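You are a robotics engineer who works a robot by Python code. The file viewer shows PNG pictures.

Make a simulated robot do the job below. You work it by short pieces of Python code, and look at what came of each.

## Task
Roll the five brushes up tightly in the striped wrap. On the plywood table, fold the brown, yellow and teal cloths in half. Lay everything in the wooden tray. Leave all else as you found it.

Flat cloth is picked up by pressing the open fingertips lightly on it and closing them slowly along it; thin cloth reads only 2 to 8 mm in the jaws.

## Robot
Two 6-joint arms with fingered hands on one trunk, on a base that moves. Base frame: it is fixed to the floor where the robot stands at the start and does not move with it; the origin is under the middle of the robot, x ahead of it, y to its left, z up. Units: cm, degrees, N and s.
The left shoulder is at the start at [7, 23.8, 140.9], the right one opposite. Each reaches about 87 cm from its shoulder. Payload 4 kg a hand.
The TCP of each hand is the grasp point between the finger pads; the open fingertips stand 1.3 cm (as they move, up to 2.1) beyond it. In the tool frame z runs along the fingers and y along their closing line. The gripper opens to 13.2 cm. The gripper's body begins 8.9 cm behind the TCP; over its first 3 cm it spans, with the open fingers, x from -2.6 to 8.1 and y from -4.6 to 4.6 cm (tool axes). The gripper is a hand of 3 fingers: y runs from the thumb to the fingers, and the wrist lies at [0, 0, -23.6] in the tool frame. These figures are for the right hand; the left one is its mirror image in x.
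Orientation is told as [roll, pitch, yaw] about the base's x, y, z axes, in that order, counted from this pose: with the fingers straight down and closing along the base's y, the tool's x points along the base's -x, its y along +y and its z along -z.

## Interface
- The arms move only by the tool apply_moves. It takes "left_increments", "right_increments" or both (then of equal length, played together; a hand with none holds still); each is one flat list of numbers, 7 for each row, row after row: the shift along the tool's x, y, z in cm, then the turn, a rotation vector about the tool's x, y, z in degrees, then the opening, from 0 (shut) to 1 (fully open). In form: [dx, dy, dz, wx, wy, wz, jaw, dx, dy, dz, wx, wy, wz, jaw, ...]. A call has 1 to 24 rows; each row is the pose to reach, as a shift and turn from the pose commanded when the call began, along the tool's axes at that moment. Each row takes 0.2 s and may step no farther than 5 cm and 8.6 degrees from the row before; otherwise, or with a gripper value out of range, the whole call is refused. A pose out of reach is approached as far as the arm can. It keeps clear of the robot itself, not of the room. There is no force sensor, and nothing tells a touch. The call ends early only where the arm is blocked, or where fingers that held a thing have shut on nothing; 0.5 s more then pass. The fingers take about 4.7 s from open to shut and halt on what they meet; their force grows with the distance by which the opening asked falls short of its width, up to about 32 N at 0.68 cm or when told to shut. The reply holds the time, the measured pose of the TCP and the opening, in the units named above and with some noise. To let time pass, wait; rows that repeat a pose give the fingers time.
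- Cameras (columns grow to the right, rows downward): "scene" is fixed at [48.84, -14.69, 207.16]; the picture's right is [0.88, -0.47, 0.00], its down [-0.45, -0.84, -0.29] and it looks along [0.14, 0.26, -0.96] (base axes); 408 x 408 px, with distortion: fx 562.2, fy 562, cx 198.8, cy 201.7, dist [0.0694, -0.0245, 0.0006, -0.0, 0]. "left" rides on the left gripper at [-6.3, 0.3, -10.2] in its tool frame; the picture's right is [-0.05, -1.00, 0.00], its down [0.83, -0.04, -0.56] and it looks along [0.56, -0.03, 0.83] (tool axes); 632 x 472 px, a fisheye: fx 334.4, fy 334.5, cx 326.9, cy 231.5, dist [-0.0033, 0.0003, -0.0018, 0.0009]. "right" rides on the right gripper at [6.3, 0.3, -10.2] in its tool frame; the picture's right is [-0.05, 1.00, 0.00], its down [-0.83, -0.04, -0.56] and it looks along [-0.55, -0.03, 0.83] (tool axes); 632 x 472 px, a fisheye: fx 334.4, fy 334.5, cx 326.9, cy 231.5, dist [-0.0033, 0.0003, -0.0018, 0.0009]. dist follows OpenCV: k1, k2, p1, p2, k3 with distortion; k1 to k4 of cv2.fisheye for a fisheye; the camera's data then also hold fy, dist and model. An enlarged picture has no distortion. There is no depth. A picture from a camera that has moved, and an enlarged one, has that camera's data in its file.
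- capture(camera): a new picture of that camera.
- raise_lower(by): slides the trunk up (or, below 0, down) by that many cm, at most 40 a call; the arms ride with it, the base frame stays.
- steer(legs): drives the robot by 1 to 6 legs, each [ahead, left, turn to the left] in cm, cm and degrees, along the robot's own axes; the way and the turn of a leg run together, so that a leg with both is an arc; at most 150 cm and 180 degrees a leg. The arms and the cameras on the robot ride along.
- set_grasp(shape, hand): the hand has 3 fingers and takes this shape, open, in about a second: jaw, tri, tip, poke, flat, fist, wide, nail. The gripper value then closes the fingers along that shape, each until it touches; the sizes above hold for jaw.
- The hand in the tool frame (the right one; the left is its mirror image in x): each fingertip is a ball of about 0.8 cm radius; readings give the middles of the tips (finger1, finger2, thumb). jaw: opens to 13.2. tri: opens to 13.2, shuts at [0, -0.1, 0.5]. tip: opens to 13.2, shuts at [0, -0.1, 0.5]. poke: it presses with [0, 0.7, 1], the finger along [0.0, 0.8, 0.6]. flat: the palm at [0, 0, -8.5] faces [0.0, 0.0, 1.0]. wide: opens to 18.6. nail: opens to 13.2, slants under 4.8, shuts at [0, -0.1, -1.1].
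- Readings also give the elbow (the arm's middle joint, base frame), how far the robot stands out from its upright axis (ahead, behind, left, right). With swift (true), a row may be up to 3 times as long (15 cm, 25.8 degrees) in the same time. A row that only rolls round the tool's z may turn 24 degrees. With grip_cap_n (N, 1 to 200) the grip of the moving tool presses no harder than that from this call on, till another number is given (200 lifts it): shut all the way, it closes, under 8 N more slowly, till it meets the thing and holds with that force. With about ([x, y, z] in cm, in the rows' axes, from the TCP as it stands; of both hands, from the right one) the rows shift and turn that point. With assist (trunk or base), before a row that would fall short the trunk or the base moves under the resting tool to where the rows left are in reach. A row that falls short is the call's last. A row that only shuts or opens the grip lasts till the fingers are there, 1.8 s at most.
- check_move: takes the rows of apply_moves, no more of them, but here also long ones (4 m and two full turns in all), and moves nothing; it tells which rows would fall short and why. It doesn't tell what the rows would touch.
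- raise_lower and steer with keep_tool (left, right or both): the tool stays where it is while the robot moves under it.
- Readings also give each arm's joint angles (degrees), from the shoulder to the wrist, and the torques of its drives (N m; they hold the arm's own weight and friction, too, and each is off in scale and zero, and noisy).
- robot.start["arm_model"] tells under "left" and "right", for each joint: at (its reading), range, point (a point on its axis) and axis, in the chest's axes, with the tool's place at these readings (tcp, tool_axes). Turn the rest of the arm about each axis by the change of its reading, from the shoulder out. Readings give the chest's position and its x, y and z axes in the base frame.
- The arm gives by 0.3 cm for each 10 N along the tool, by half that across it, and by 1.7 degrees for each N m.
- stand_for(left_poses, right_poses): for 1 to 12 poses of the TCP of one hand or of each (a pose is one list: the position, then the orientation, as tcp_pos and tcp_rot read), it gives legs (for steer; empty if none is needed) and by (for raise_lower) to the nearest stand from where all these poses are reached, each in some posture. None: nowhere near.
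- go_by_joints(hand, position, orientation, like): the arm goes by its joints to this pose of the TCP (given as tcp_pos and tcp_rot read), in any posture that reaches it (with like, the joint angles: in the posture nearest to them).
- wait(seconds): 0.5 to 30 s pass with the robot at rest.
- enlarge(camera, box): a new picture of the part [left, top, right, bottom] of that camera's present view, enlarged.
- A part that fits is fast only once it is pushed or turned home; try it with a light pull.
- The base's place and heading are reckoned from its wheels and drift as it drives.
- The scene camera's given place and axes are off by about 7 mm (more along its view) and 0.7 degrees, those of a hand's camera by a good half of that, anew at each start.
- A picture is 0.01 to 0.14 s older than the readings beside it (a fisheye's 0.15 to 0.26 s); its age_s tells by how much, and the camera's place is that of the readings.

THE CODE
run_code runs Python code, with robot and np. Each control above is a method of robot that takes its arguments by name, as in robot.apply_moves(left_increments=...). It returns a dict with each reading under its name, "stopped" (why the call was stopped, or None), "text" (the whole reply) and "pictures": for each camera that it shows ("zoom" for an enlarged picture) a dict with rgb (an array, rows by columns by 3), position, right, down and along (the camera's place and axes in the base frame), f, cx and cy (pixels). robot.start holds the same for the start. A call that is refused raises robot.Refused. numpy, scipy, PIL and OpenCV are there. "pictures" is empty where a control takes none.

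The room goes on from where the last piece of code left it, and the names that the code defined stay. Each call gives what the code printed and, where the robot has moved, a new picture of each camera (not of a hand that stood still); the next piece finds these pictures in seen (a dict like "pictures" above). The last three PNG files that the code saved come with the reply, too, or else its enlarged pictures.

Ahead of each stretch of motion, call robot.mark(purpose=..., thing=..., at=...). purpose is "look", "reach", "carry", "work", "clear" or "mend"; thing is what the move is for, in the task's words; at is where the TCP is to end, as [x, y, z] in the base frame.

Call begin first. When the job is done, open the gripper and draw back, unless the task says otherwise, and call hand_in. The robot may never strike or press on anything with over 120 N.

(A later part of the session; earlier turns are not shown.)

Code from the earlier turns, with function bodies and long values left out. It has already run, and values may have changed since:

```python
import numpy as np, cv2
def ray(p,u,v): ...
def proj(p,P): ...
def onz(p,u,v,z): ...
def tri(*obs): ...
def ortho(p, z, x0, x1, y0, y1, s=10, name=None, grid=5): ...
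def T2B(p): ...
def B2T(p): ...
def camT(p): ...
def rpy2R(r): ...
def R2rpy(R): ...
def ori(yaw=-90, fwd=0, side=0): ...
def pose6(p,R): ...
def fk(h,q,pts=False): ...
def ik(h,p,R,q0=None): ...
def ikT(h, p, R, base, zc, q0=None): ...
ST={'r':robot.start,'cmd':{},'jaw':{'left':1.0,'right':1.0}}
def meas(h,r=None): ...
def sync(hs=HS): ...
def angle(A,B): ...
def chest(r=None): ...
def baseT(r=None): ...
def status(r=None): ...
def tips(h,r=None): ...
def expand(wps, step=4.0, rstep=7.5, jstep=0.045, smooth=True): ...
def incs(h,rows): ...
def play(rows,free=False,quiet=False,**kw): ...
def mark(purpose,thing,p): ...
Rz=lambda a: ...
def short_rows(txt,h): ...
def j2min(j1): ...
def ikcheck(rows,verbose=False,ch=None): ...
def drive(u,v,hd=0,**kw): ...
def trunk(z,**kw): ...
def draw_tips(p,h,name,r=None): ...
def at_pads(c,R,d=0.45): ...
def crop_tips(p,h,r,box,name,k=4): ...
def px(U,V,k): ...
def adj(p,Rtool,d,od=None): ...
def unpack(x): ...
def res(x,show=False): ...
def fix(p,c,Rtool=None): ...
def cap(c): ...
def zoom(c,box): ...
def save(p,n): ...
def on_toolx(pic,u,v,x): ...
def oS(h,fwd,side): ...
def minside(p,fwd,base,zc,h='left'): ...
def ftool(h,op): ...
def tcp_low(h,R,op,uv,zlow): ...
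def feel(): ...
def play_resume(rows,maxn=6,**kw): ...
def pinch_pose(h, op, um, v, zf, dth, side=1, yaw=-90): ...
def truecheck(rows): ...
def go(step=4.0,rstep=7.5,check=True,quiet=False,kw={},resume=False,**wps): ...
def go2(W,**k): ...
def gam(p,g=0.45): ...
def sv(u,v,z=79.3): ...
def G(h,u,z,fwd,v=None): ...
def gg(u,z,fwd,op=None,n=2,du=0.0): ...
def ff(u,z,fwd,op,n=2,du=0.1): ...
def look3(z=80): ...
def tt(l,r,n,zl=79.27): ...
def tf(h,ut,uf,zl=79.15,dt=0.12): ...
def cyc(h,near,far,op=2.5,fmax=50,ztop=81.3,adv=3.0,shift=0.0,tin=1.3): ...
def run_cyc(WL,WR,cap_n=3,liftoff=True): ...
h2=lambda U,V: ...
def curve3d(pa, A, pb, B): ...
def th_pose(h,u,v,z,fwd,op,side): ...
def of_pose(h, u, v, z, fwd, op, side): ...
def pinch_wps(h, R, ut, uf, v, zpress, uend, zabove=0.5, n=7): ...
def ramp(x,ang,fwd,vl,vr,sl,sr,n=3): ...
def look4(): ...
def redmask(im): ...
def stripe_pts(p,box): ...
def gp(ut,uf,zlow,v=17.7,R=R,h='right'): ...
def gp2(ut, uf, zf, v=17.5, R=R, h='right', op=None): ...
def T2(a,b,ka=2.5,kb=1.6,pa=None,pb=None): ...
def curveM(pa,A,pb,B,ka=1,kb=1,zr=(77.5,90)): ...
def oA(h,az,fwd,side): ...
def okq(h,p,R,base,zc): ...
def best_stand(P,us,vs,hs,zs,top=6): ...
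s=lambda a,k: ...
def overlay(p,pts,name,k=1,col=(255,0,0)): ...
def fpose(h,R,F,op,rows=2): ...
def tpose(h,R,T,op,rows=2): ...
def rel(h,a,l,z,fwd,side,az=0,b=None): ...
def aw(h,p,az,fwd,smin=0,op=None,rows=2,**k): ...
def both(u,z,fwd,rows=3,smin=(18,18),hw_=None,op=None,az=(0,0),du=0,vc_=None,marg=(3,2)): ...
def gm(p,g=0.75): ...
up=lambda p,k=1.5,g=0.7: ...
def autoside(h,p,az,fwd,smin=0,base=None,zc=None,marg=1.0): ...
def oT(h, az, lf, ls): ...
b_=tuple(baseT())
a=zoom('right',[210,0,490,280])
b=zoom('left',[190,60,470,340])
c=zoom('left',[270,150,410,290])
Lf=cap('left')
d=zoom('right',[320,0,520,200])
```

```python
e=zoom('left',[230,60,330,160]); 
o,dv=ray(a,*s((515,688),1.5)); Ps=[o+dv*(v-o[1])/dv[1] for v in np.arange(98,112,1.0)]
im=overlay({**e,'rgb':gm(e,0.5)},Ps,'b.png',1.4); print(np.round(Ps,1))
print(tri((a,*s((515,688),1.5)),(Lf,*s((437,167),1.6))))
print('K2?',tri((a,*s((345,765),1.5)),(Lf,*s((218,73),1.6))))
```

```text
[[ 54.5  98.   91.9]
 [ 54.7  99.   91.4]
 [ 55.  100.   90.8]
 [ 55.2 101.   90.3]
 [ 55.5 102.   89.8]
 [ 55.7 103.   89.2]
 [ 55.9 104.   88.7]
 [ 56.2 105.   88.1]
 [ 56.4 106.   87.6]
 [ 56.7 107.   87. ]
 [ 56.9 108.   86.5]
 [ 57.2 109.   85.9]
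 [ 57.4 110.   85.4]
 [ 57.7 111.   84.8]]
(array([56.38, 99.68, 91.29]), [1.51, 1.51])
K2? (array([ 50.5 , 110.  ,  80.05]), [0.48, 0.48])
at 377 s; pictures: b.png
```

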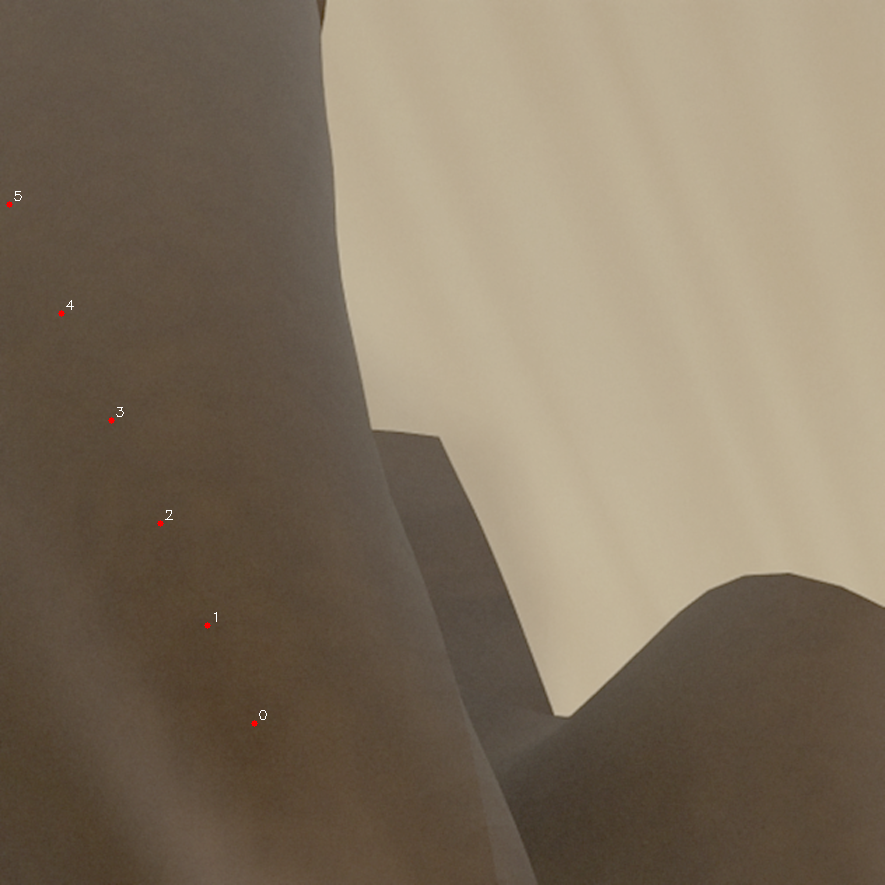

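```python
for p,lf,ls in [((48,102,113),32,28),((49,102,113),30,26),((50,102,113),30,24),((50,100,113),30,30)]:
    print(p,lf,ls,okq('left',p,oT('left',122,lf,ls),b_,141))
for p,f,sd in [((50,99.5,95),10,75),((50,99.5,95),10,85),((50,97.5,95),12,80),((50,97.5,95),15,88)]:
    print(p,f,sd,okq('right',p,oA('right',-f,0,sd),b_,141))
```

```text
(48, 102, 113) 32 28 (np.float64(7.939075090427609), array([  13.,   -2.,    0.,  122.,   27., -102.,  127.]), array([ 13., 112., 111.]))
(49, 102, 113) 30 26 (np.float64(5.855520377365905), array([  16.,   -4.,    0.,  119.,   23., -105.,  127.]), array([ 14., 111., 111.]))
(50, 102, 113) 30 24 (np.float64(3.8679954289985545), array([  17.,   -6.,    0.,  118.,   19., -105.,  125.]), array([ 15., 110., 112.]))
(50, 100, 113) 30 30 (np.float64(4.6862125462063), array([  17.,   -5.,    0.,  116.,   26., -102.,  126.]), array([ 15., 111., 111.]))
(50, 99.5, 95) 10 75 (np.float64(-1.4496469171755066), array([ 21., -11.,   0.,  51.,  69., -69., -12.]), array([ 17.,  72., 113.]))
(50, 99.5, 95) 10 85 (np.float64(2.2050124675767417), array([ 27., -10.,   0.,  34.,  85., -71., -28.]), array([ 20.,  72., 114.]))
(50, 97.5, 95) 12 80 (np.float64(1.1306214721066876), array([ 21.,  -9.,   0.,  49.,  78., -69., -17.]), array([ 17.,  71., 112.]))
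(50, 97.5, 95) 15 88 (np.float64(1.6719666056484819), array([ 22.,  -8.,   0.,  40.,  90., -69., -28.]), array([ 17.,  71., 113.]))
at 377 s; pictures: none, as the robot has not moved
```

```python
mark('reach','brown cloth',(49,88,96.5))
go(left=[((50,100,113),oT('left',122,30,30),None,10)],right=[((48.5,86,97),oA('right',-6,0,84),3.2,10)],kw=dict(grip_cap_n=9),resume=True,step=3)
a=zoom('right',[190,0,490,300]); save(up(a,1.5,0.65),'a.png'); print(a['position'])
b=zoom('left',[150,0,510,360]); save(up(b,1.4,0.55),'b.png')
```

```text
t 380.1 stopped None base [-4.41 89.81  0.3 ] chest z 140.97
  left p [ 49.91  99.97 113.02] err [-0.09 -0.03  0.02] ang 0.1 open 0.1 q [  17.   -6.    0.  116.   25. -103.  126.]
  right p [48.44 85.99 97.03] err [-0.06 -0.01  0.03] ang 0.2 open 3.34 q [ 21.   4.   0.  51.  90. -85. -18.]
[ 47.47  76.28 105.07]
at 381 s; pictures: scene, right, left, a.png, b.png
```

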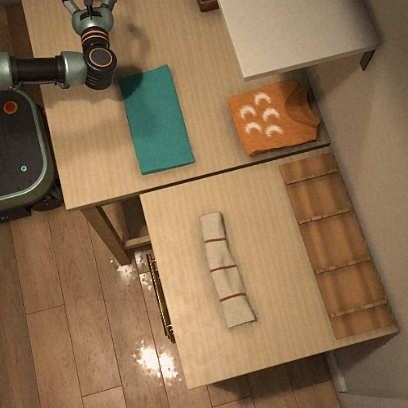

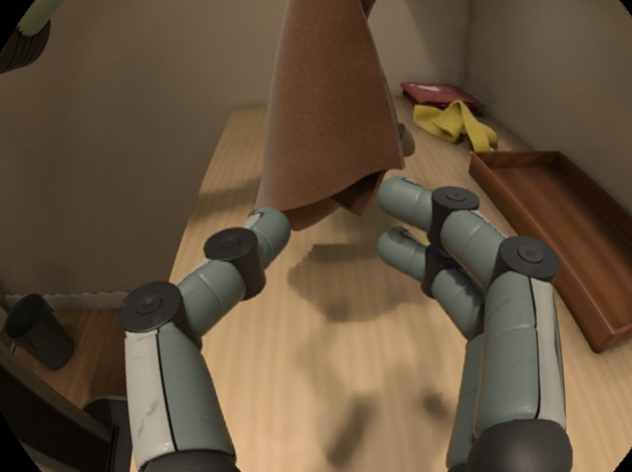

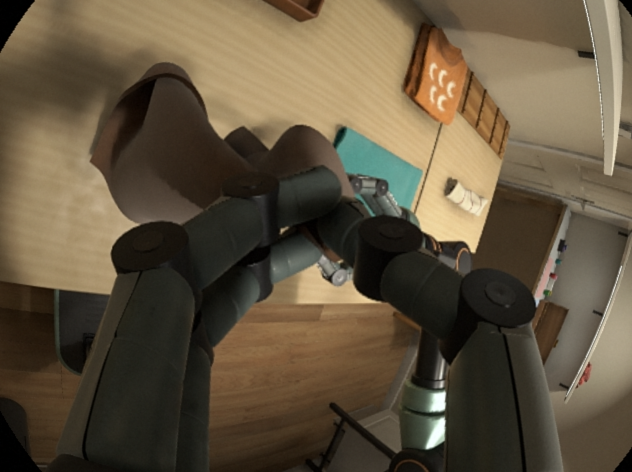

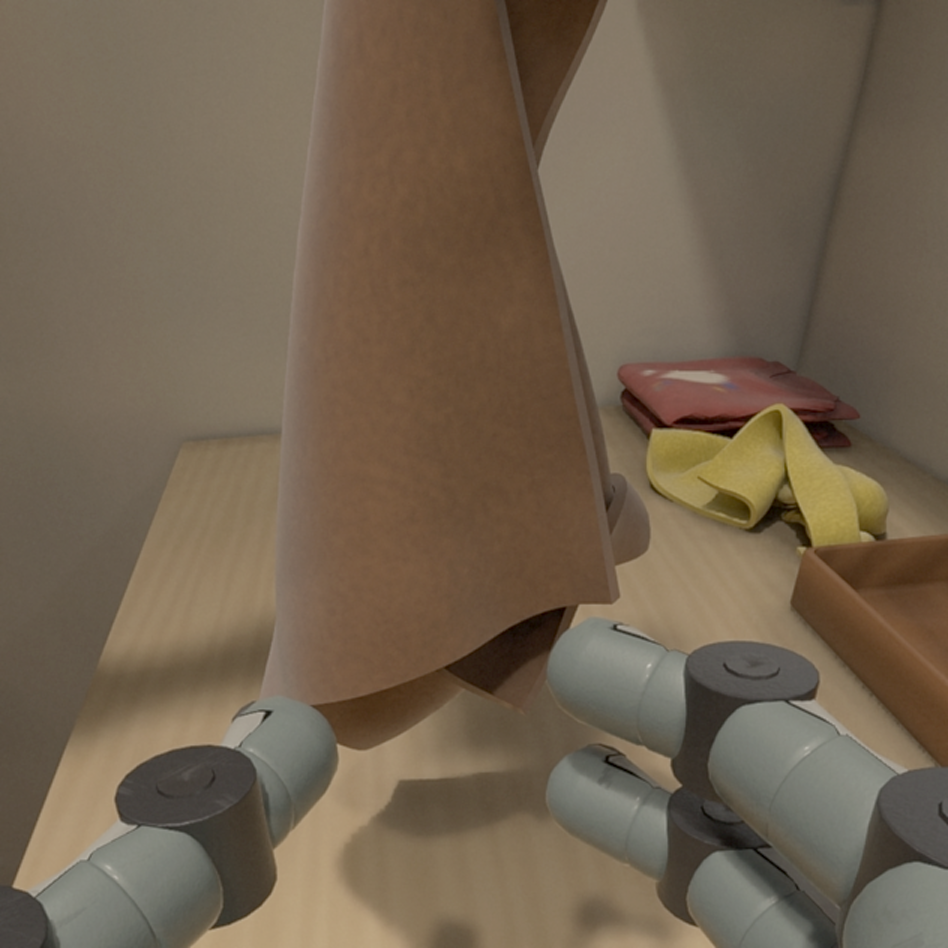

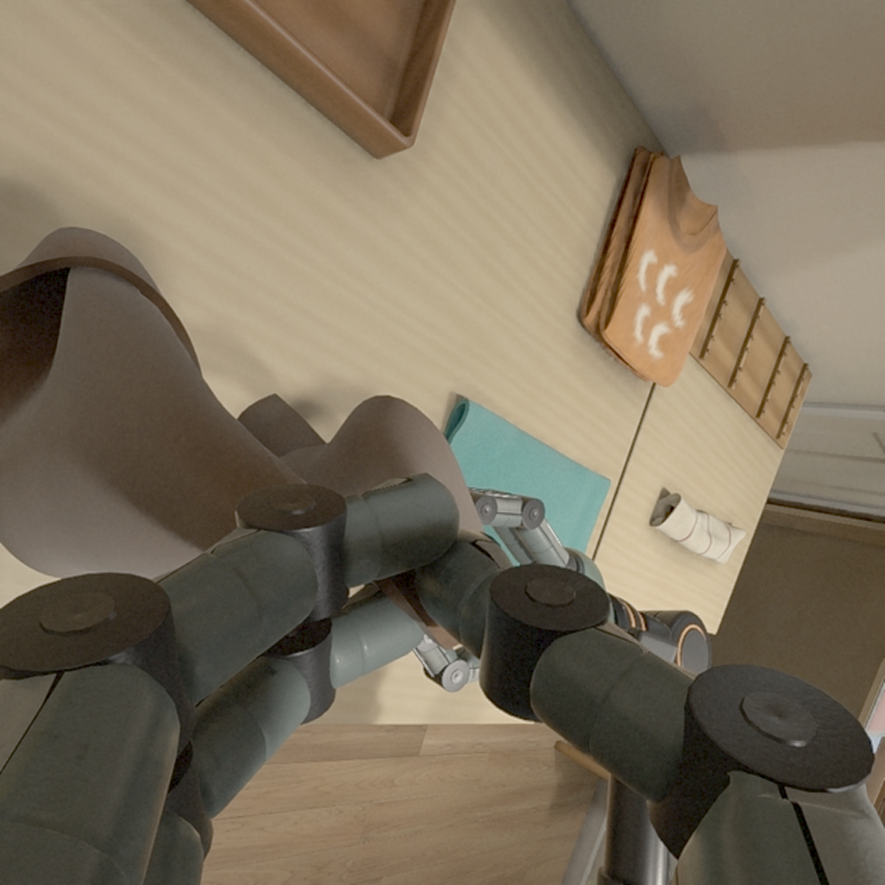

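```python
print('K4',T2((611,602),(275,394),1.5,1.4,a,b))
print('edge',curveM(b,[(275,394),(298,416),(322,442)],a,[(611,602),(585,440),(545,210),(505,0)],1.4,1.5,zr=(80,113)))
print('bottom edge',curveM(b,[(275,394),(255,403),(240,416)],a,[(611,602),(565,606),(500,637),(445,668),(330,703)],1.4,1.5,zr=(80,113)))
print('K?',T2((522,710),(275,394),1.5,1.4,a,b))
c=zoom('left',[270,170,390,290]); save(up(c,1.2,0.5),'b.png')
```

```text
K4 (array([54.21, 95.06, 94.16]), [0.04, 0.04])
edge [[ 54.25  95.04  94.15   2.08]
 [ 52.92  97.29 101.16   0.25]
 [ 51.94  99.09 106.32   0.31]]
bottom edge [[54.25 95.04 94.15  2.08]
 [53.58 95.7  93.82  0.51]
 [52.83 96.06 93.42  0.84]]
K? (array([53.08, 94.15, 91.67]), [1.49, 1.49])
at 381 s; pictures: b.png
```

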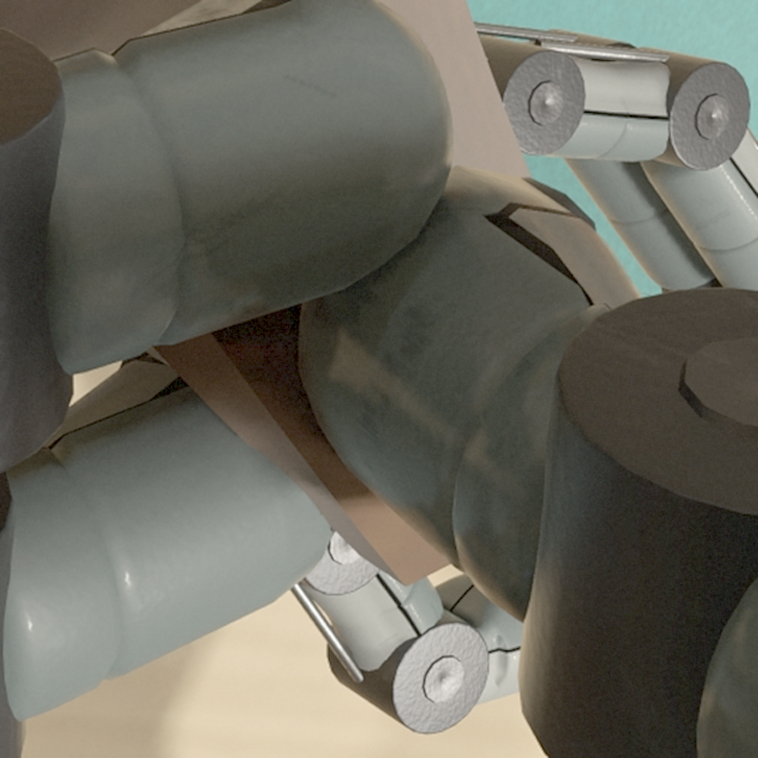

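```python
go(left=[((50,100,113),oT('left',72,30,30),None,8)],right=[((48.5,86,97.5),oA('right',0,0,80),3.2,8)],kw=dict(grip_cap_n=9),resume=True,step=3)
a=zoom('right',[190,0,490,300]); save(up(a,1.5,0.65),'a.png')
b=zoom('left',[150,0,510,360]); save(up(b,1.4,0.55),'b.png')
S=zoom('scene',[70,0,170,100]); save(up(S,2,0.8),'z2.png')
```

```text
t 382.9 stopped None base [-4.41 89.81  0.3 ] chest z 140.97
  left p [ 49.97  99.98 112.97] err [-0.03 -0.02 -0.03] ang 0.2 open 0.1 q [  17.   -6.    0.  116.   25. -103.   76.]
  right p [48.54 86.01 97.57] err [0.04 0.01 0.07] ang 0.2 open 3.34 q [ 25.   4.   0.  49.  83. -90. -16.]
at 384 s; pictures: scene, right, left, a.png, b.png, z2.png
```

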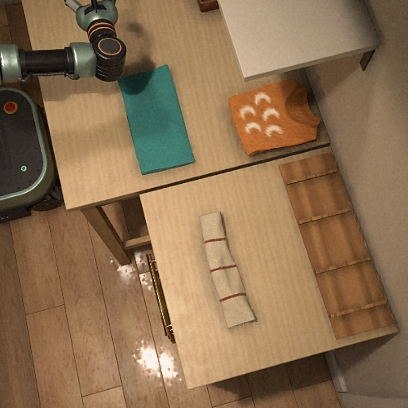

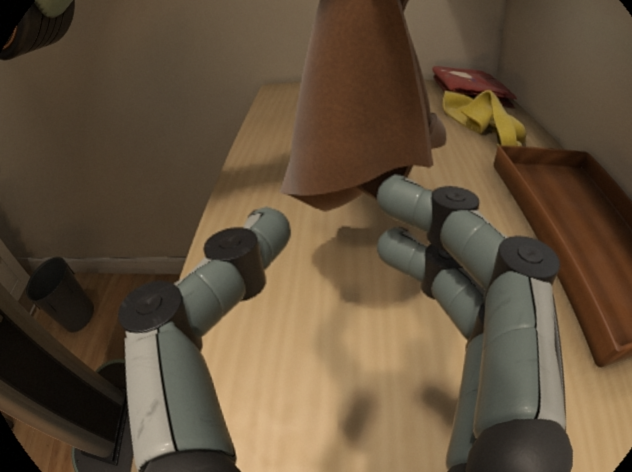

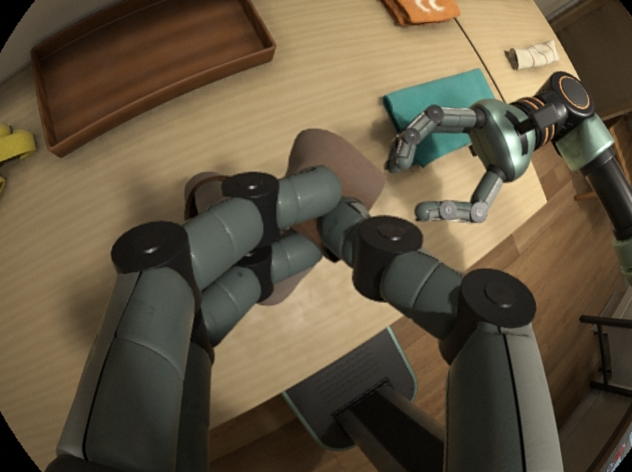

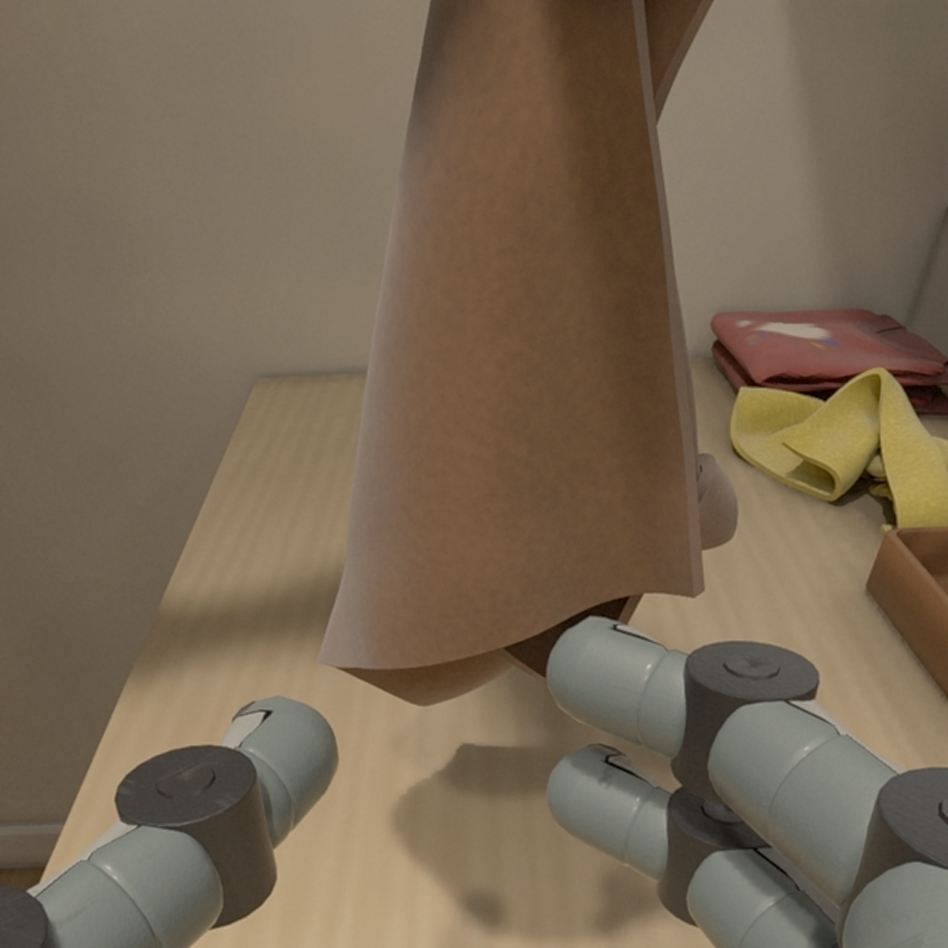

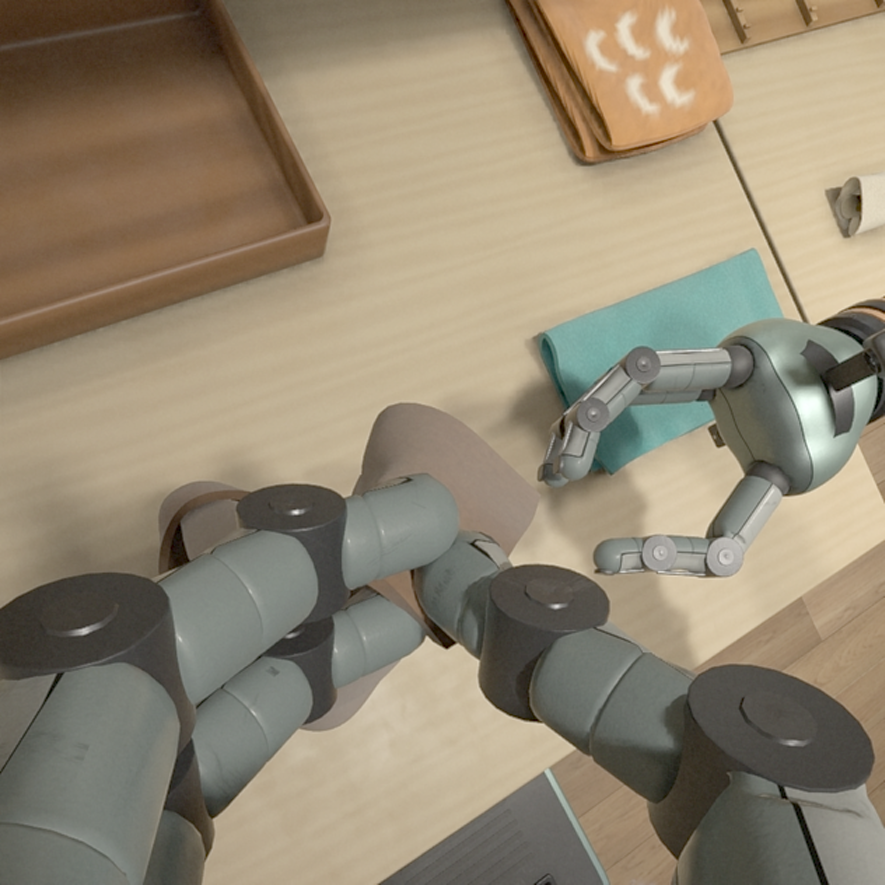

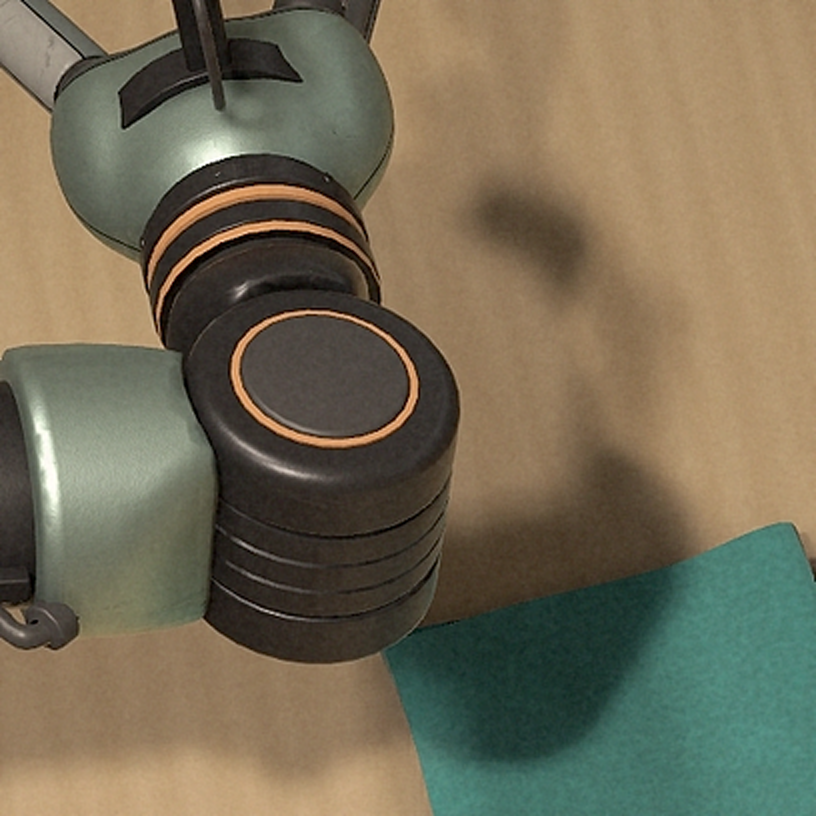

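```python
RLn=oT('left',72,36,30); RRn=oA('right',10,0,80)
print(okq('left',(43.5,101,113),RLn,b_,141),okq('right',(46,97.4,95.8),RRn,b_,141))
go(left=[((43.5,101,113),RLn,None,7)],right=[((47,88.5,97.3),RRn,4.5,7)],kw=dict(grip_cap_n=9),resume=True,step=3)
a=zoom('right',[190,0,490,300]); save(up(a,1.5,0.65),'a.png')
b=zoom('left',[150,0,510,360]); save(up(b,1.4,0.55),'b.png')
```

```text
(np.float64(6.091519539468777), array([  3.,  -4.,   0., 132.,  27., -99.,  74.]), array([  7., 111., 109.])) (np.float64(7.067547246044811), array([ 36.,  -8.,   0.,  26.,  73., -87., -27.]), array([ 24.,  70., 117.]))
t 385.9 stopped None base [-4.41 89.81  0.3 ] chest z 140.97
  left p [ 43.42 101.02 113.03] err [-0.08  0.02  0.03] ang 0.4 open 0.1 q [   3.   -5.    0.  133.   27. -100.   74.]
  right p [46.98 88.57 97.29] err [-0.02  0.07 -0.01] ang 0.2 open 4.46 q [ 33.   1.   0.  35.  78. -96. -23.]
at 387 s; pictures: scene, right, left, a.png, b.png
```

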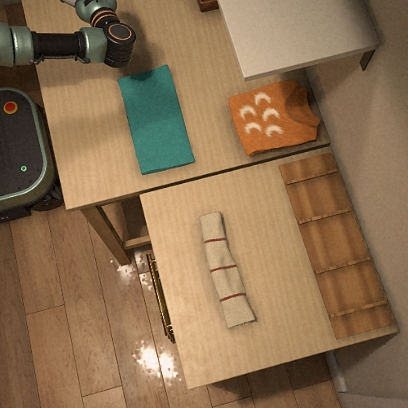

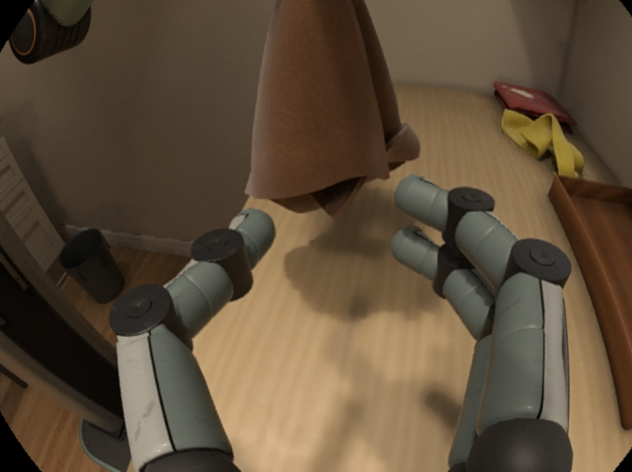

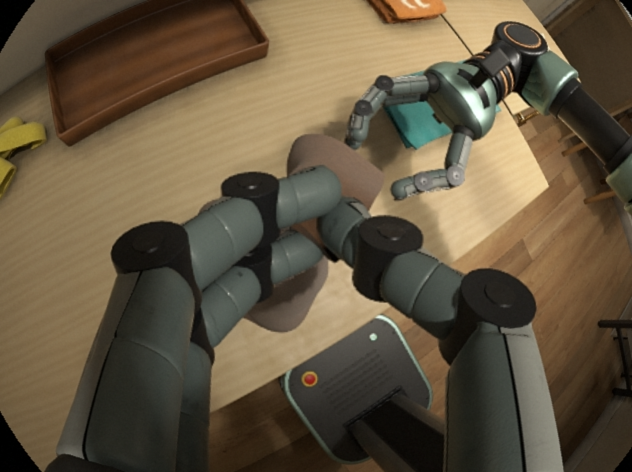

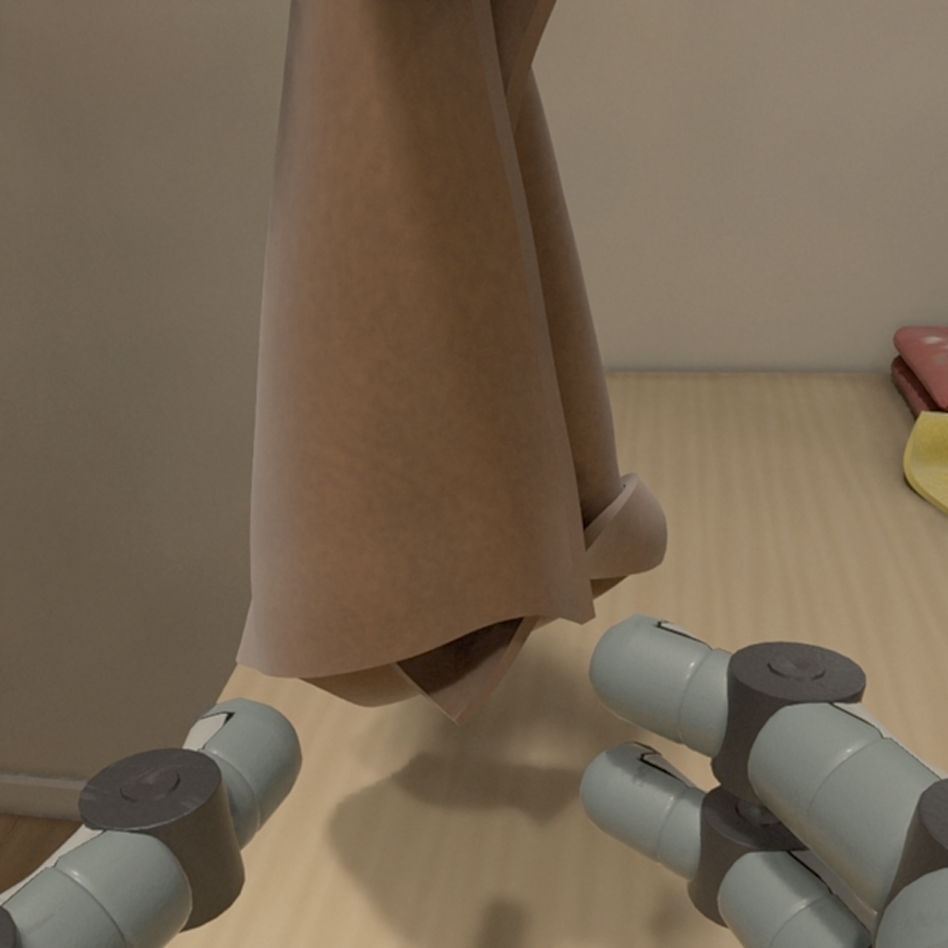

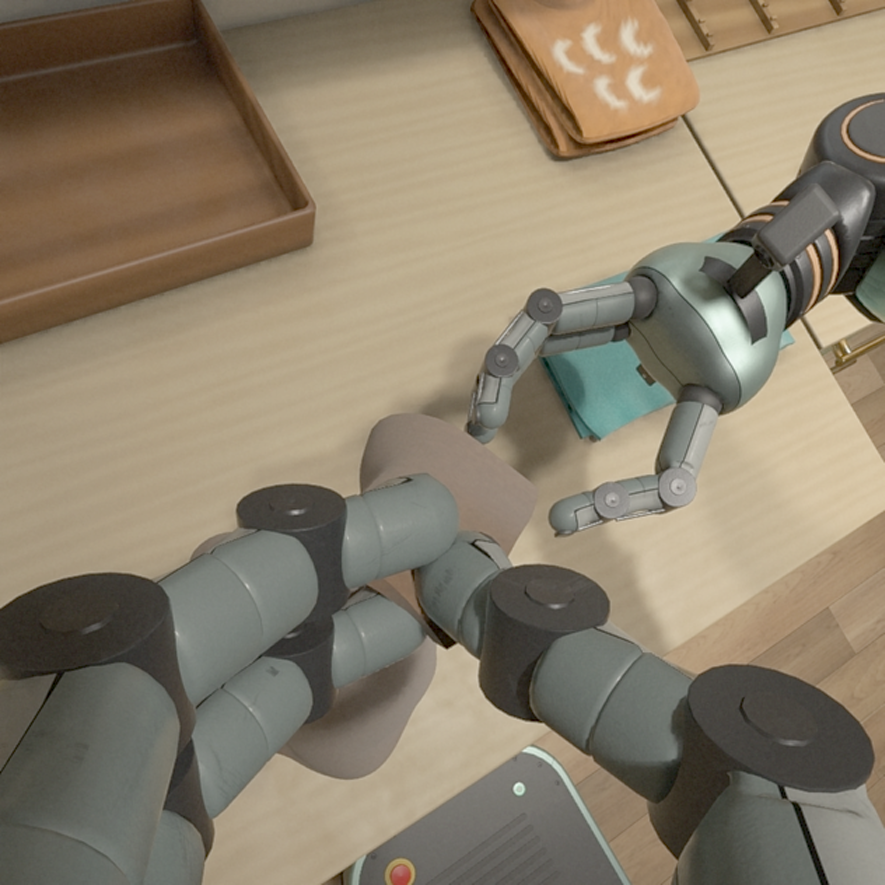

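```python
o,dv=ray(a,*s((588,620),1.5)); pin=meas('left')[0]+0.4*meas('left')[1][:,2]
pin0=np.array([50,100,113])+0.4*oT('left',122,30,30)[:,2]; L0=np.linalg.norm(np.array([54.21,95.06,94.16])-pin0)
ts=np.linspace(10,30,400); P=o+ts[:,None]*dv; dd=np.linalg.norm(P-pin,axis=1)
for t_,p_,d_ in list(zip(ts,P,dd))[150:330:20]: print(round(t_,1),p_.round(1),round(d_,2))
print('L0',L0, 'shifted estimate',np.array([54.21,95.06,94.16])+pin-pin0)
```

```text
17.5 [49.2 94.  96.2] 18.74
18.5 [49.3 94.9 95.7] 18.96
19.5 [49.3 95.7 95.1] 19.24
20.5 [49.3 96.5 94.5] 19.56
21.5 [49.4 97.4 94. ] 19.93
22.5 [49.4 98.2 93.4] 20.35
23.5 [49.4 99.  92.9] 20.8
24.5 [49.5 99.9 92.3] 21.29
25.5 [ 49.5 100.7  91.7] 21.81
L0 19.55747716910408 shifted estimate [47.66 96.08 94.21]
at 387 s; pictures: none, as the robot has not moved
```

```python
a2=zoom('right',[190,0,490,300]); 
sub=lambda im,x,y,r=40: cv2.cvtColor(im[int(y)-r:int(y)+r,int(x)-r:int(x)+r],cv2.COLOR_RGB2GRAY).astype(np.float32)
sh,_=cv2.phaseCorrelate(sub(a['rgb'],385,395),sub(a2['rgb'],385,395)); print('shift px',sh)
K=np.array([49.3,96.5,94.5])+np.array([sh[0]*20.5/660,0,0])
Pc=K+np.array([-1.7,1.6,1.7]); RRn=oA('right',6,0,77); pc=at_pads(Pc,RRn); print(pc,okq('right',pc,RRn,b_,141))
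go(right=[(pc-3*RRn[:,2]+[0.4,0,0],RRn,4.6,3),(pc+[0.3,0,0],RRn,4.6,3)],kw=dict(grip_cap_n=9),resume=True,quiet=True)
a=zoom('right',[190,40,490,340]); save(up(a,1.3,0.65),'a.png')
```

```text
shift px (0.23141915652743705, 0.24283737916700687)
[47.65 97.66 96.3 ] (np.float64(5.256126219420109), array([ 32.,  -8.,   0.,  37.,  71., -84., -20.]), array([ 22.,  71., 116.]))
at 393 s; pictures: scene, right, a.png
```

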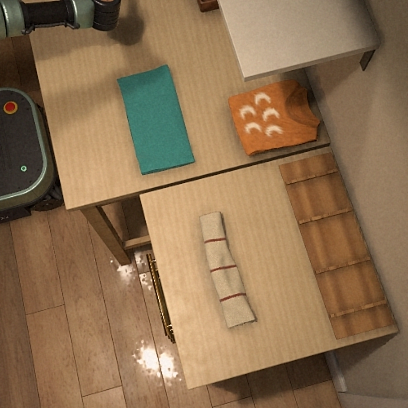

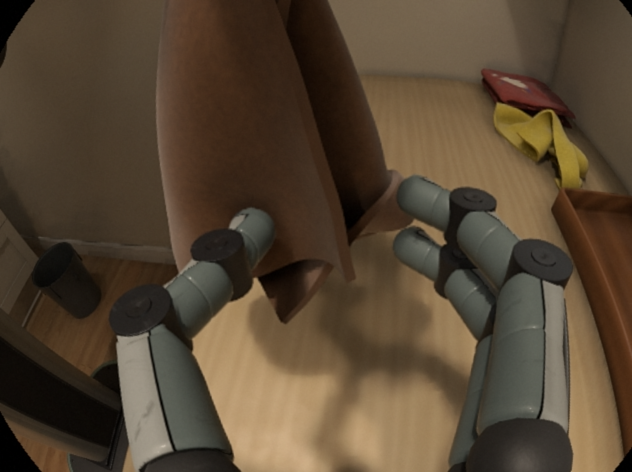

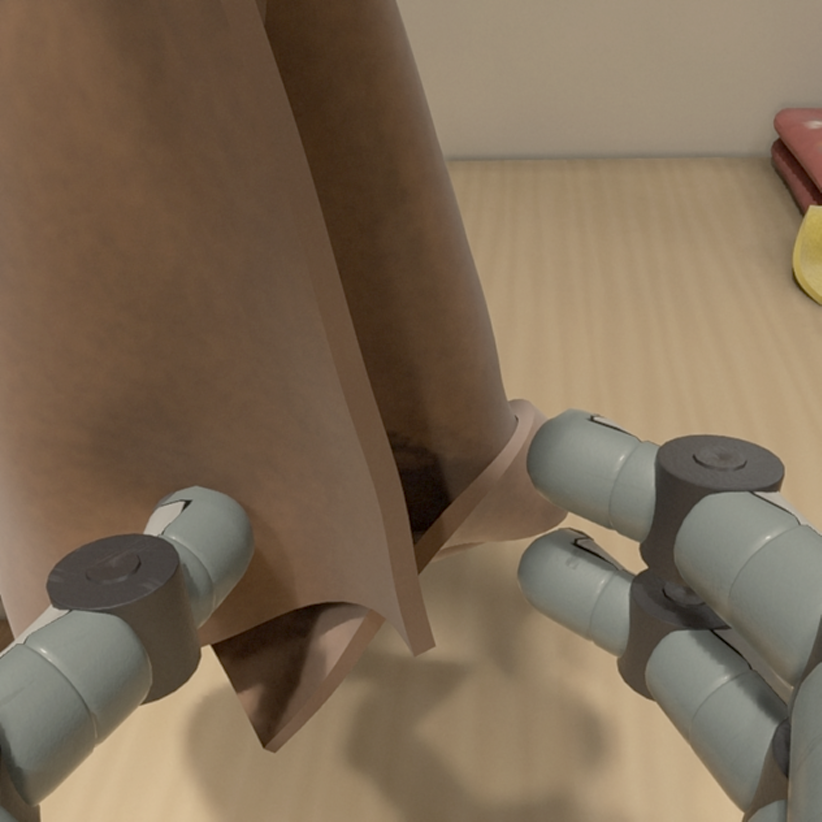

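```python
K,e=T2((588,620),(425,652),1.5,1.3,a2,a); p,R=meas('right'); print(K,e,'in tool',((K-p)@R).round(2))
Pc=K+np.array([-1.3,1.6,1.7]); pc=at_pads(Pc,RRn); print(pc.round(2),okq('right',pc,RRn,b_,141))
if np.linalg.norm(pc-p)<2.0:
    go(right=[(pc,RRn,3.0,3),(pc,RRn,0.0,7),(None,None,0,2)],kw=dict(grip_cap_n=9),resume=True)
a=zoom('right',[190,40,490,340]); save(up(a,1.3,0.65),'a.png')
```

```text
[48.97 96.36 94.7 ] [0.36, 0.36] in tool [-1.89  0.92 -0.97]
[47.72 97.52 96.5 ] (np.float64(5.301955437884601), array([ 31.,  -8.,   0.,  38.,  71., -84., -20.]), array([ 22.,  71., 116.]))
t 396.9 stopped None base [-4.41 89.81  0.3 ] chest z 140.97
  left p [ 43.4  101.05 113.03] err [-0.1   0.05  0.03] ang 0.4 open 0.1 q [   3.   -5.    0.  133.   27. -100.   74.]
  right p [47.69 97.47 96.53] err [-0.02 -0.06  0.03] ang 0.1 open 0.96 q [ 31.  -8.   0.  40.  71. -85. -19.]
at 397 s; pictures: scene, right, a.png
```

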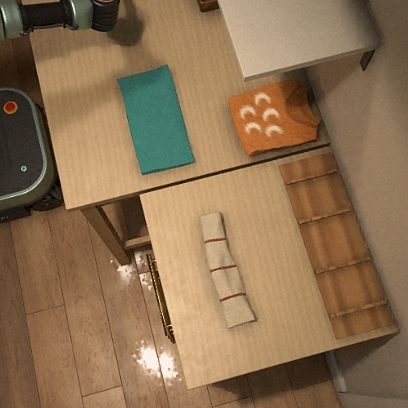

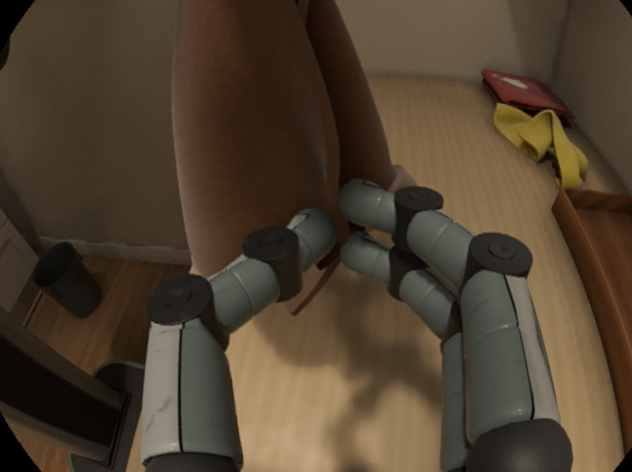

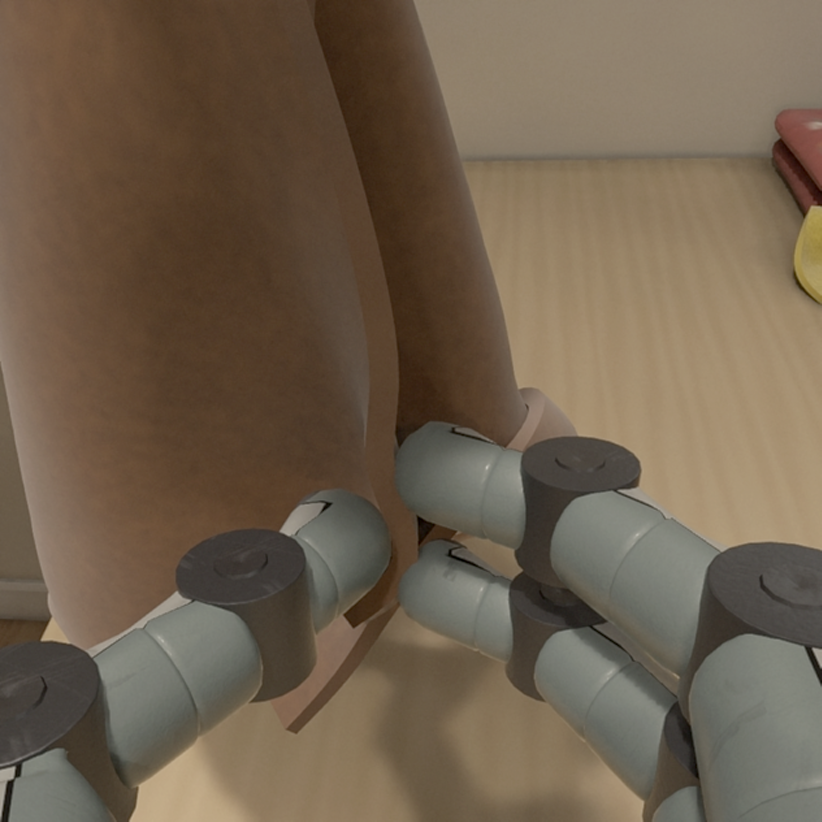

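```python
c=zoom('right',[280,165,400,285]); save(up(c,1.3,0.55),'a.png'); print(ST['r']['right_fingertips'])
b=zoom('left',[270,100,470,300]); save(up(b,1.2,0.6),'b.png')
```

```text
[[1.17, 0.89, 0.3], [-1.24, 0.94, 0.4], [-0.02, -0.85, 0.16]]
at 398 s; pictures: a.png, b.png
```

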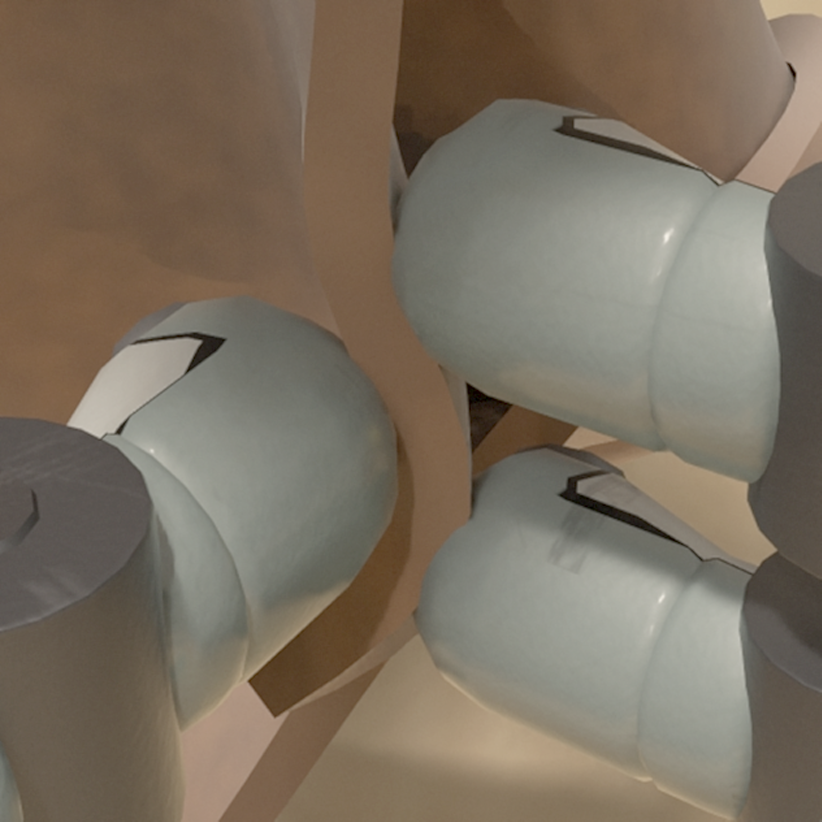

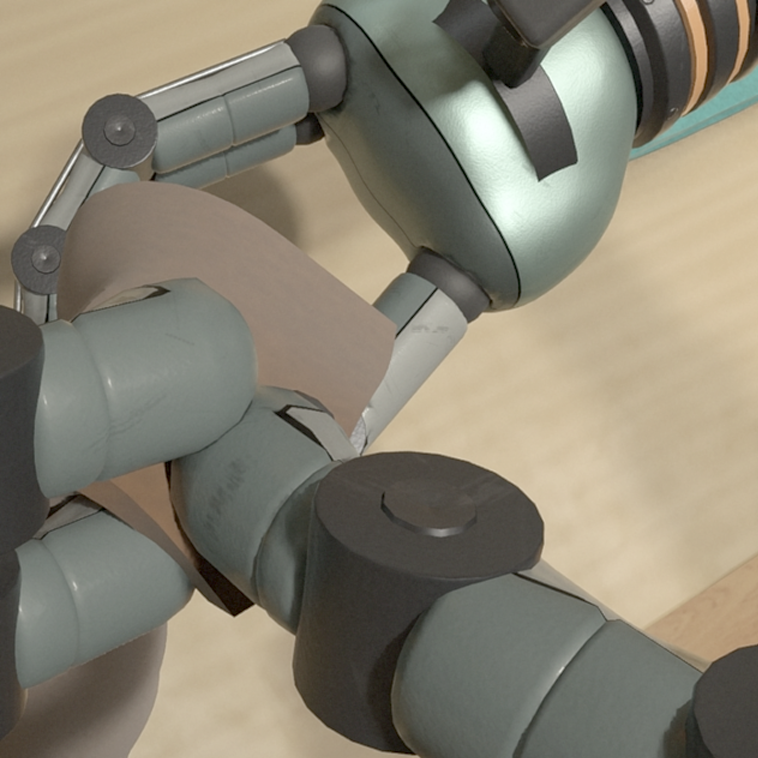

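```python
mark('work','brown cloth',(51,93,107.5))
W=[]
for t,ang,sd in [(0.25,66,66),(0.5,45,52),(0.75,22,38),(1,0,28)]:
    pl=np.array([43.5,101,113])+t*np.array([7,0.8,-5.5]); du=3.8*(1-t); r=np.sqrt(16.8**2-du**2)
    pr=pl+np.array([du,-r*np.cos(np.radians(ang)),-r*np.sin(np.radians(ang))])
    Rl=oT('left',72,36-10*t,30-2*t); Rr_=oA('right',6*(1-t),20*t,sd)
    print(pr.round(1),okq('left',pl,Rl,b_,141)[0],okq('right',pr,Rr_,b_,141)[:2]); W.append(((pl,Rl,None,3),(pr,Rr_,None,3)))
go2(W,kw=dict(grip_cap_n=9),resume=True,step=3)
save(np.hstack([gm(cap('left'),0.65),gm(cap('right'),0.65)]),'z1.png')
```

```text
[48.1 94.5 96.5] 6.733177155578353 (np.float64(3.133442226343205), array([ 23.,  -7.,   0.,  59.,  60., -85., -12.]))
[48.9 89.6 98.4] 7.237933346547193 (np.float64(3.607577962544493), array([ 18.,  -6.,   0.,  78.,  46., -89.,  -3.]))
[ 49.7  86.  102.6] 7.640696480978676 (np.float64(0.9223350781329476), array([ 17.,  -9.,   0.,  95.,  29., -96.,   3.]))
[ 50.5  85.  107.5] 7.966181026078408 (np.float64(-6.449976449232377), array([  18.,  -16.,    0.,  104.,   12., -102.,    2.]))
right hand would fall short: row 10, 11, 12 (row 10: the arm would meet the robot's body; short by 0.7 cm and 2.0 degrees; no clear posture reaches the last pose from here; it does with the base 7.1 cm ahead and 7.1 to the left; it does with the tool turned by [1.0, 13.0, 7.0] degrees about the base axes; with assist the robot looks for a place from which the rows are in reach)
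left fingertips at the last pose, as now bent (base frame): [[72.9, 87.7, 107.8], [71.5, 88.9, 106.2], [71.5, 87.6, 107.4]]
right fingertips at the last pose, as now bent (base frame): [[69.1, 72.8, 108.0], [69.1, 70.6, 107.0], [67.4, 72.0, 107.1]]
  IK right 9 [ 49.97  85.7  104.23] 0.0 [ 18. -11.   0.  98.  25. -98.   3.]
  IK right 10 [ 50.23  85.35 105.86] 0.0 [  18.  -13.    0.  101.   19. -100.    3.]
  IK right 11 [ 50.5  85.  107.5] 0.0 [  19.  -16.    0.  104.   13. -102.    3.]
Traceback (most recent call last):
  File "code171", line 8, in <module>
    go2(W,kw=dict(grip_cap_n=9),resume=True,step=3)
    ~~~^^^^^^^^^^^^^^^^^^^^^^^^^^^^^^^^^^^^^^^^^^^^
  File "code66", line 6, in go2
    def go2(W,**k): go(left=[w[0] for w in W],right=[w[1] for w in W],**k)
                    ~~^^^^^^^^^^^^^^^^^^^^^^^^^^^^^^^^^^^^^^^^^^^^^^^^^^^^
  File "code58", line 13, in go
    ikcheck(rows); raise RuntimeError('out of reach')
                   ^^^^^^^^^^^^^^^^^^^^^^^^^^^^^^^^^^
RuntimeError: out of reach
at 398 s; pictures: scene
```

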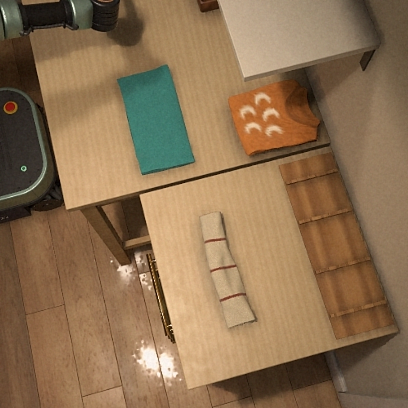

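```python
W=[]
for t,ang,sd in [(0.25,66,66),(0.5,45,52),(0.75,22,39),(1,0,31)]:
    pl=np.array([43.5,101,113])+t*np.array([7.5,-3.2,-5.5]); du=3.8*(1-t); r=np.sqrt(16.8**2-du**2)
    pr=pl+np.array([du,-r*np.cos(np.radians(ang)),-r*np.sin(np.radians(ang))])
    Rl=oT('left',72,36-10*t,30+3*t); Rr_=oA('right',6*(1-t),18*t,sd)
    print(pr.round(1),okq('left',pl,Rl,b_,141)[0],okq('right',pr,Rr_,b_,141)[:2]); W.append(((pl,Rl,None,3),(pr,Rr_,None,3)))
go2(W,kw=dict(grip_cap_n=9),resume=True,step=3)
save(np.hstack([gm(cap('left'),0.65),gm(cap('right'),0.65)]),'z1.png')
```

```text
[48.2 93.5 96.5] 4.787844767157535 (np.float64(4.383856566302202), array([ 24.,  -6.,   0.,  58.,  61., -86., -11.]))
[49.2 87.6 98.4] 3.968008407867738 (np.float64(6.4154130044590945), array([ 19.,  -4.,   0.,  78.,  49., -90.,  -3.]))
[ 50.1  83.  102.6] 3.469906250375823 (np.float64(6.8917497629749604), array([ 18.,  -3.,   0.,  93.,  36., -97.,   4.]))
[ 51.   81.  107.5] 3.188984745721269 (np.float64(4.733472412028236), array([  20.,   -5.,    0.,  103.,   26., -103.,    7.]))
t 401.2 stopped None base [-4.41 89.81  0.3 ] chest z 140.97
  left p [ 50.9   97.83 107.46] err [-0.1   0.03 -0.04] ang 0.3 open 0.1 q [ 15.  -8.   0. 107.  25. -96.  73.]
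  right p [ 50.98  81.06 107.52] err [-0.02  0.06  0.02] ang 0.4 open 0.7 q [  21.   -5.    0.  103.   27. -104.    7.]
at 401 s; pictures: scene, right, left, z1.png
```

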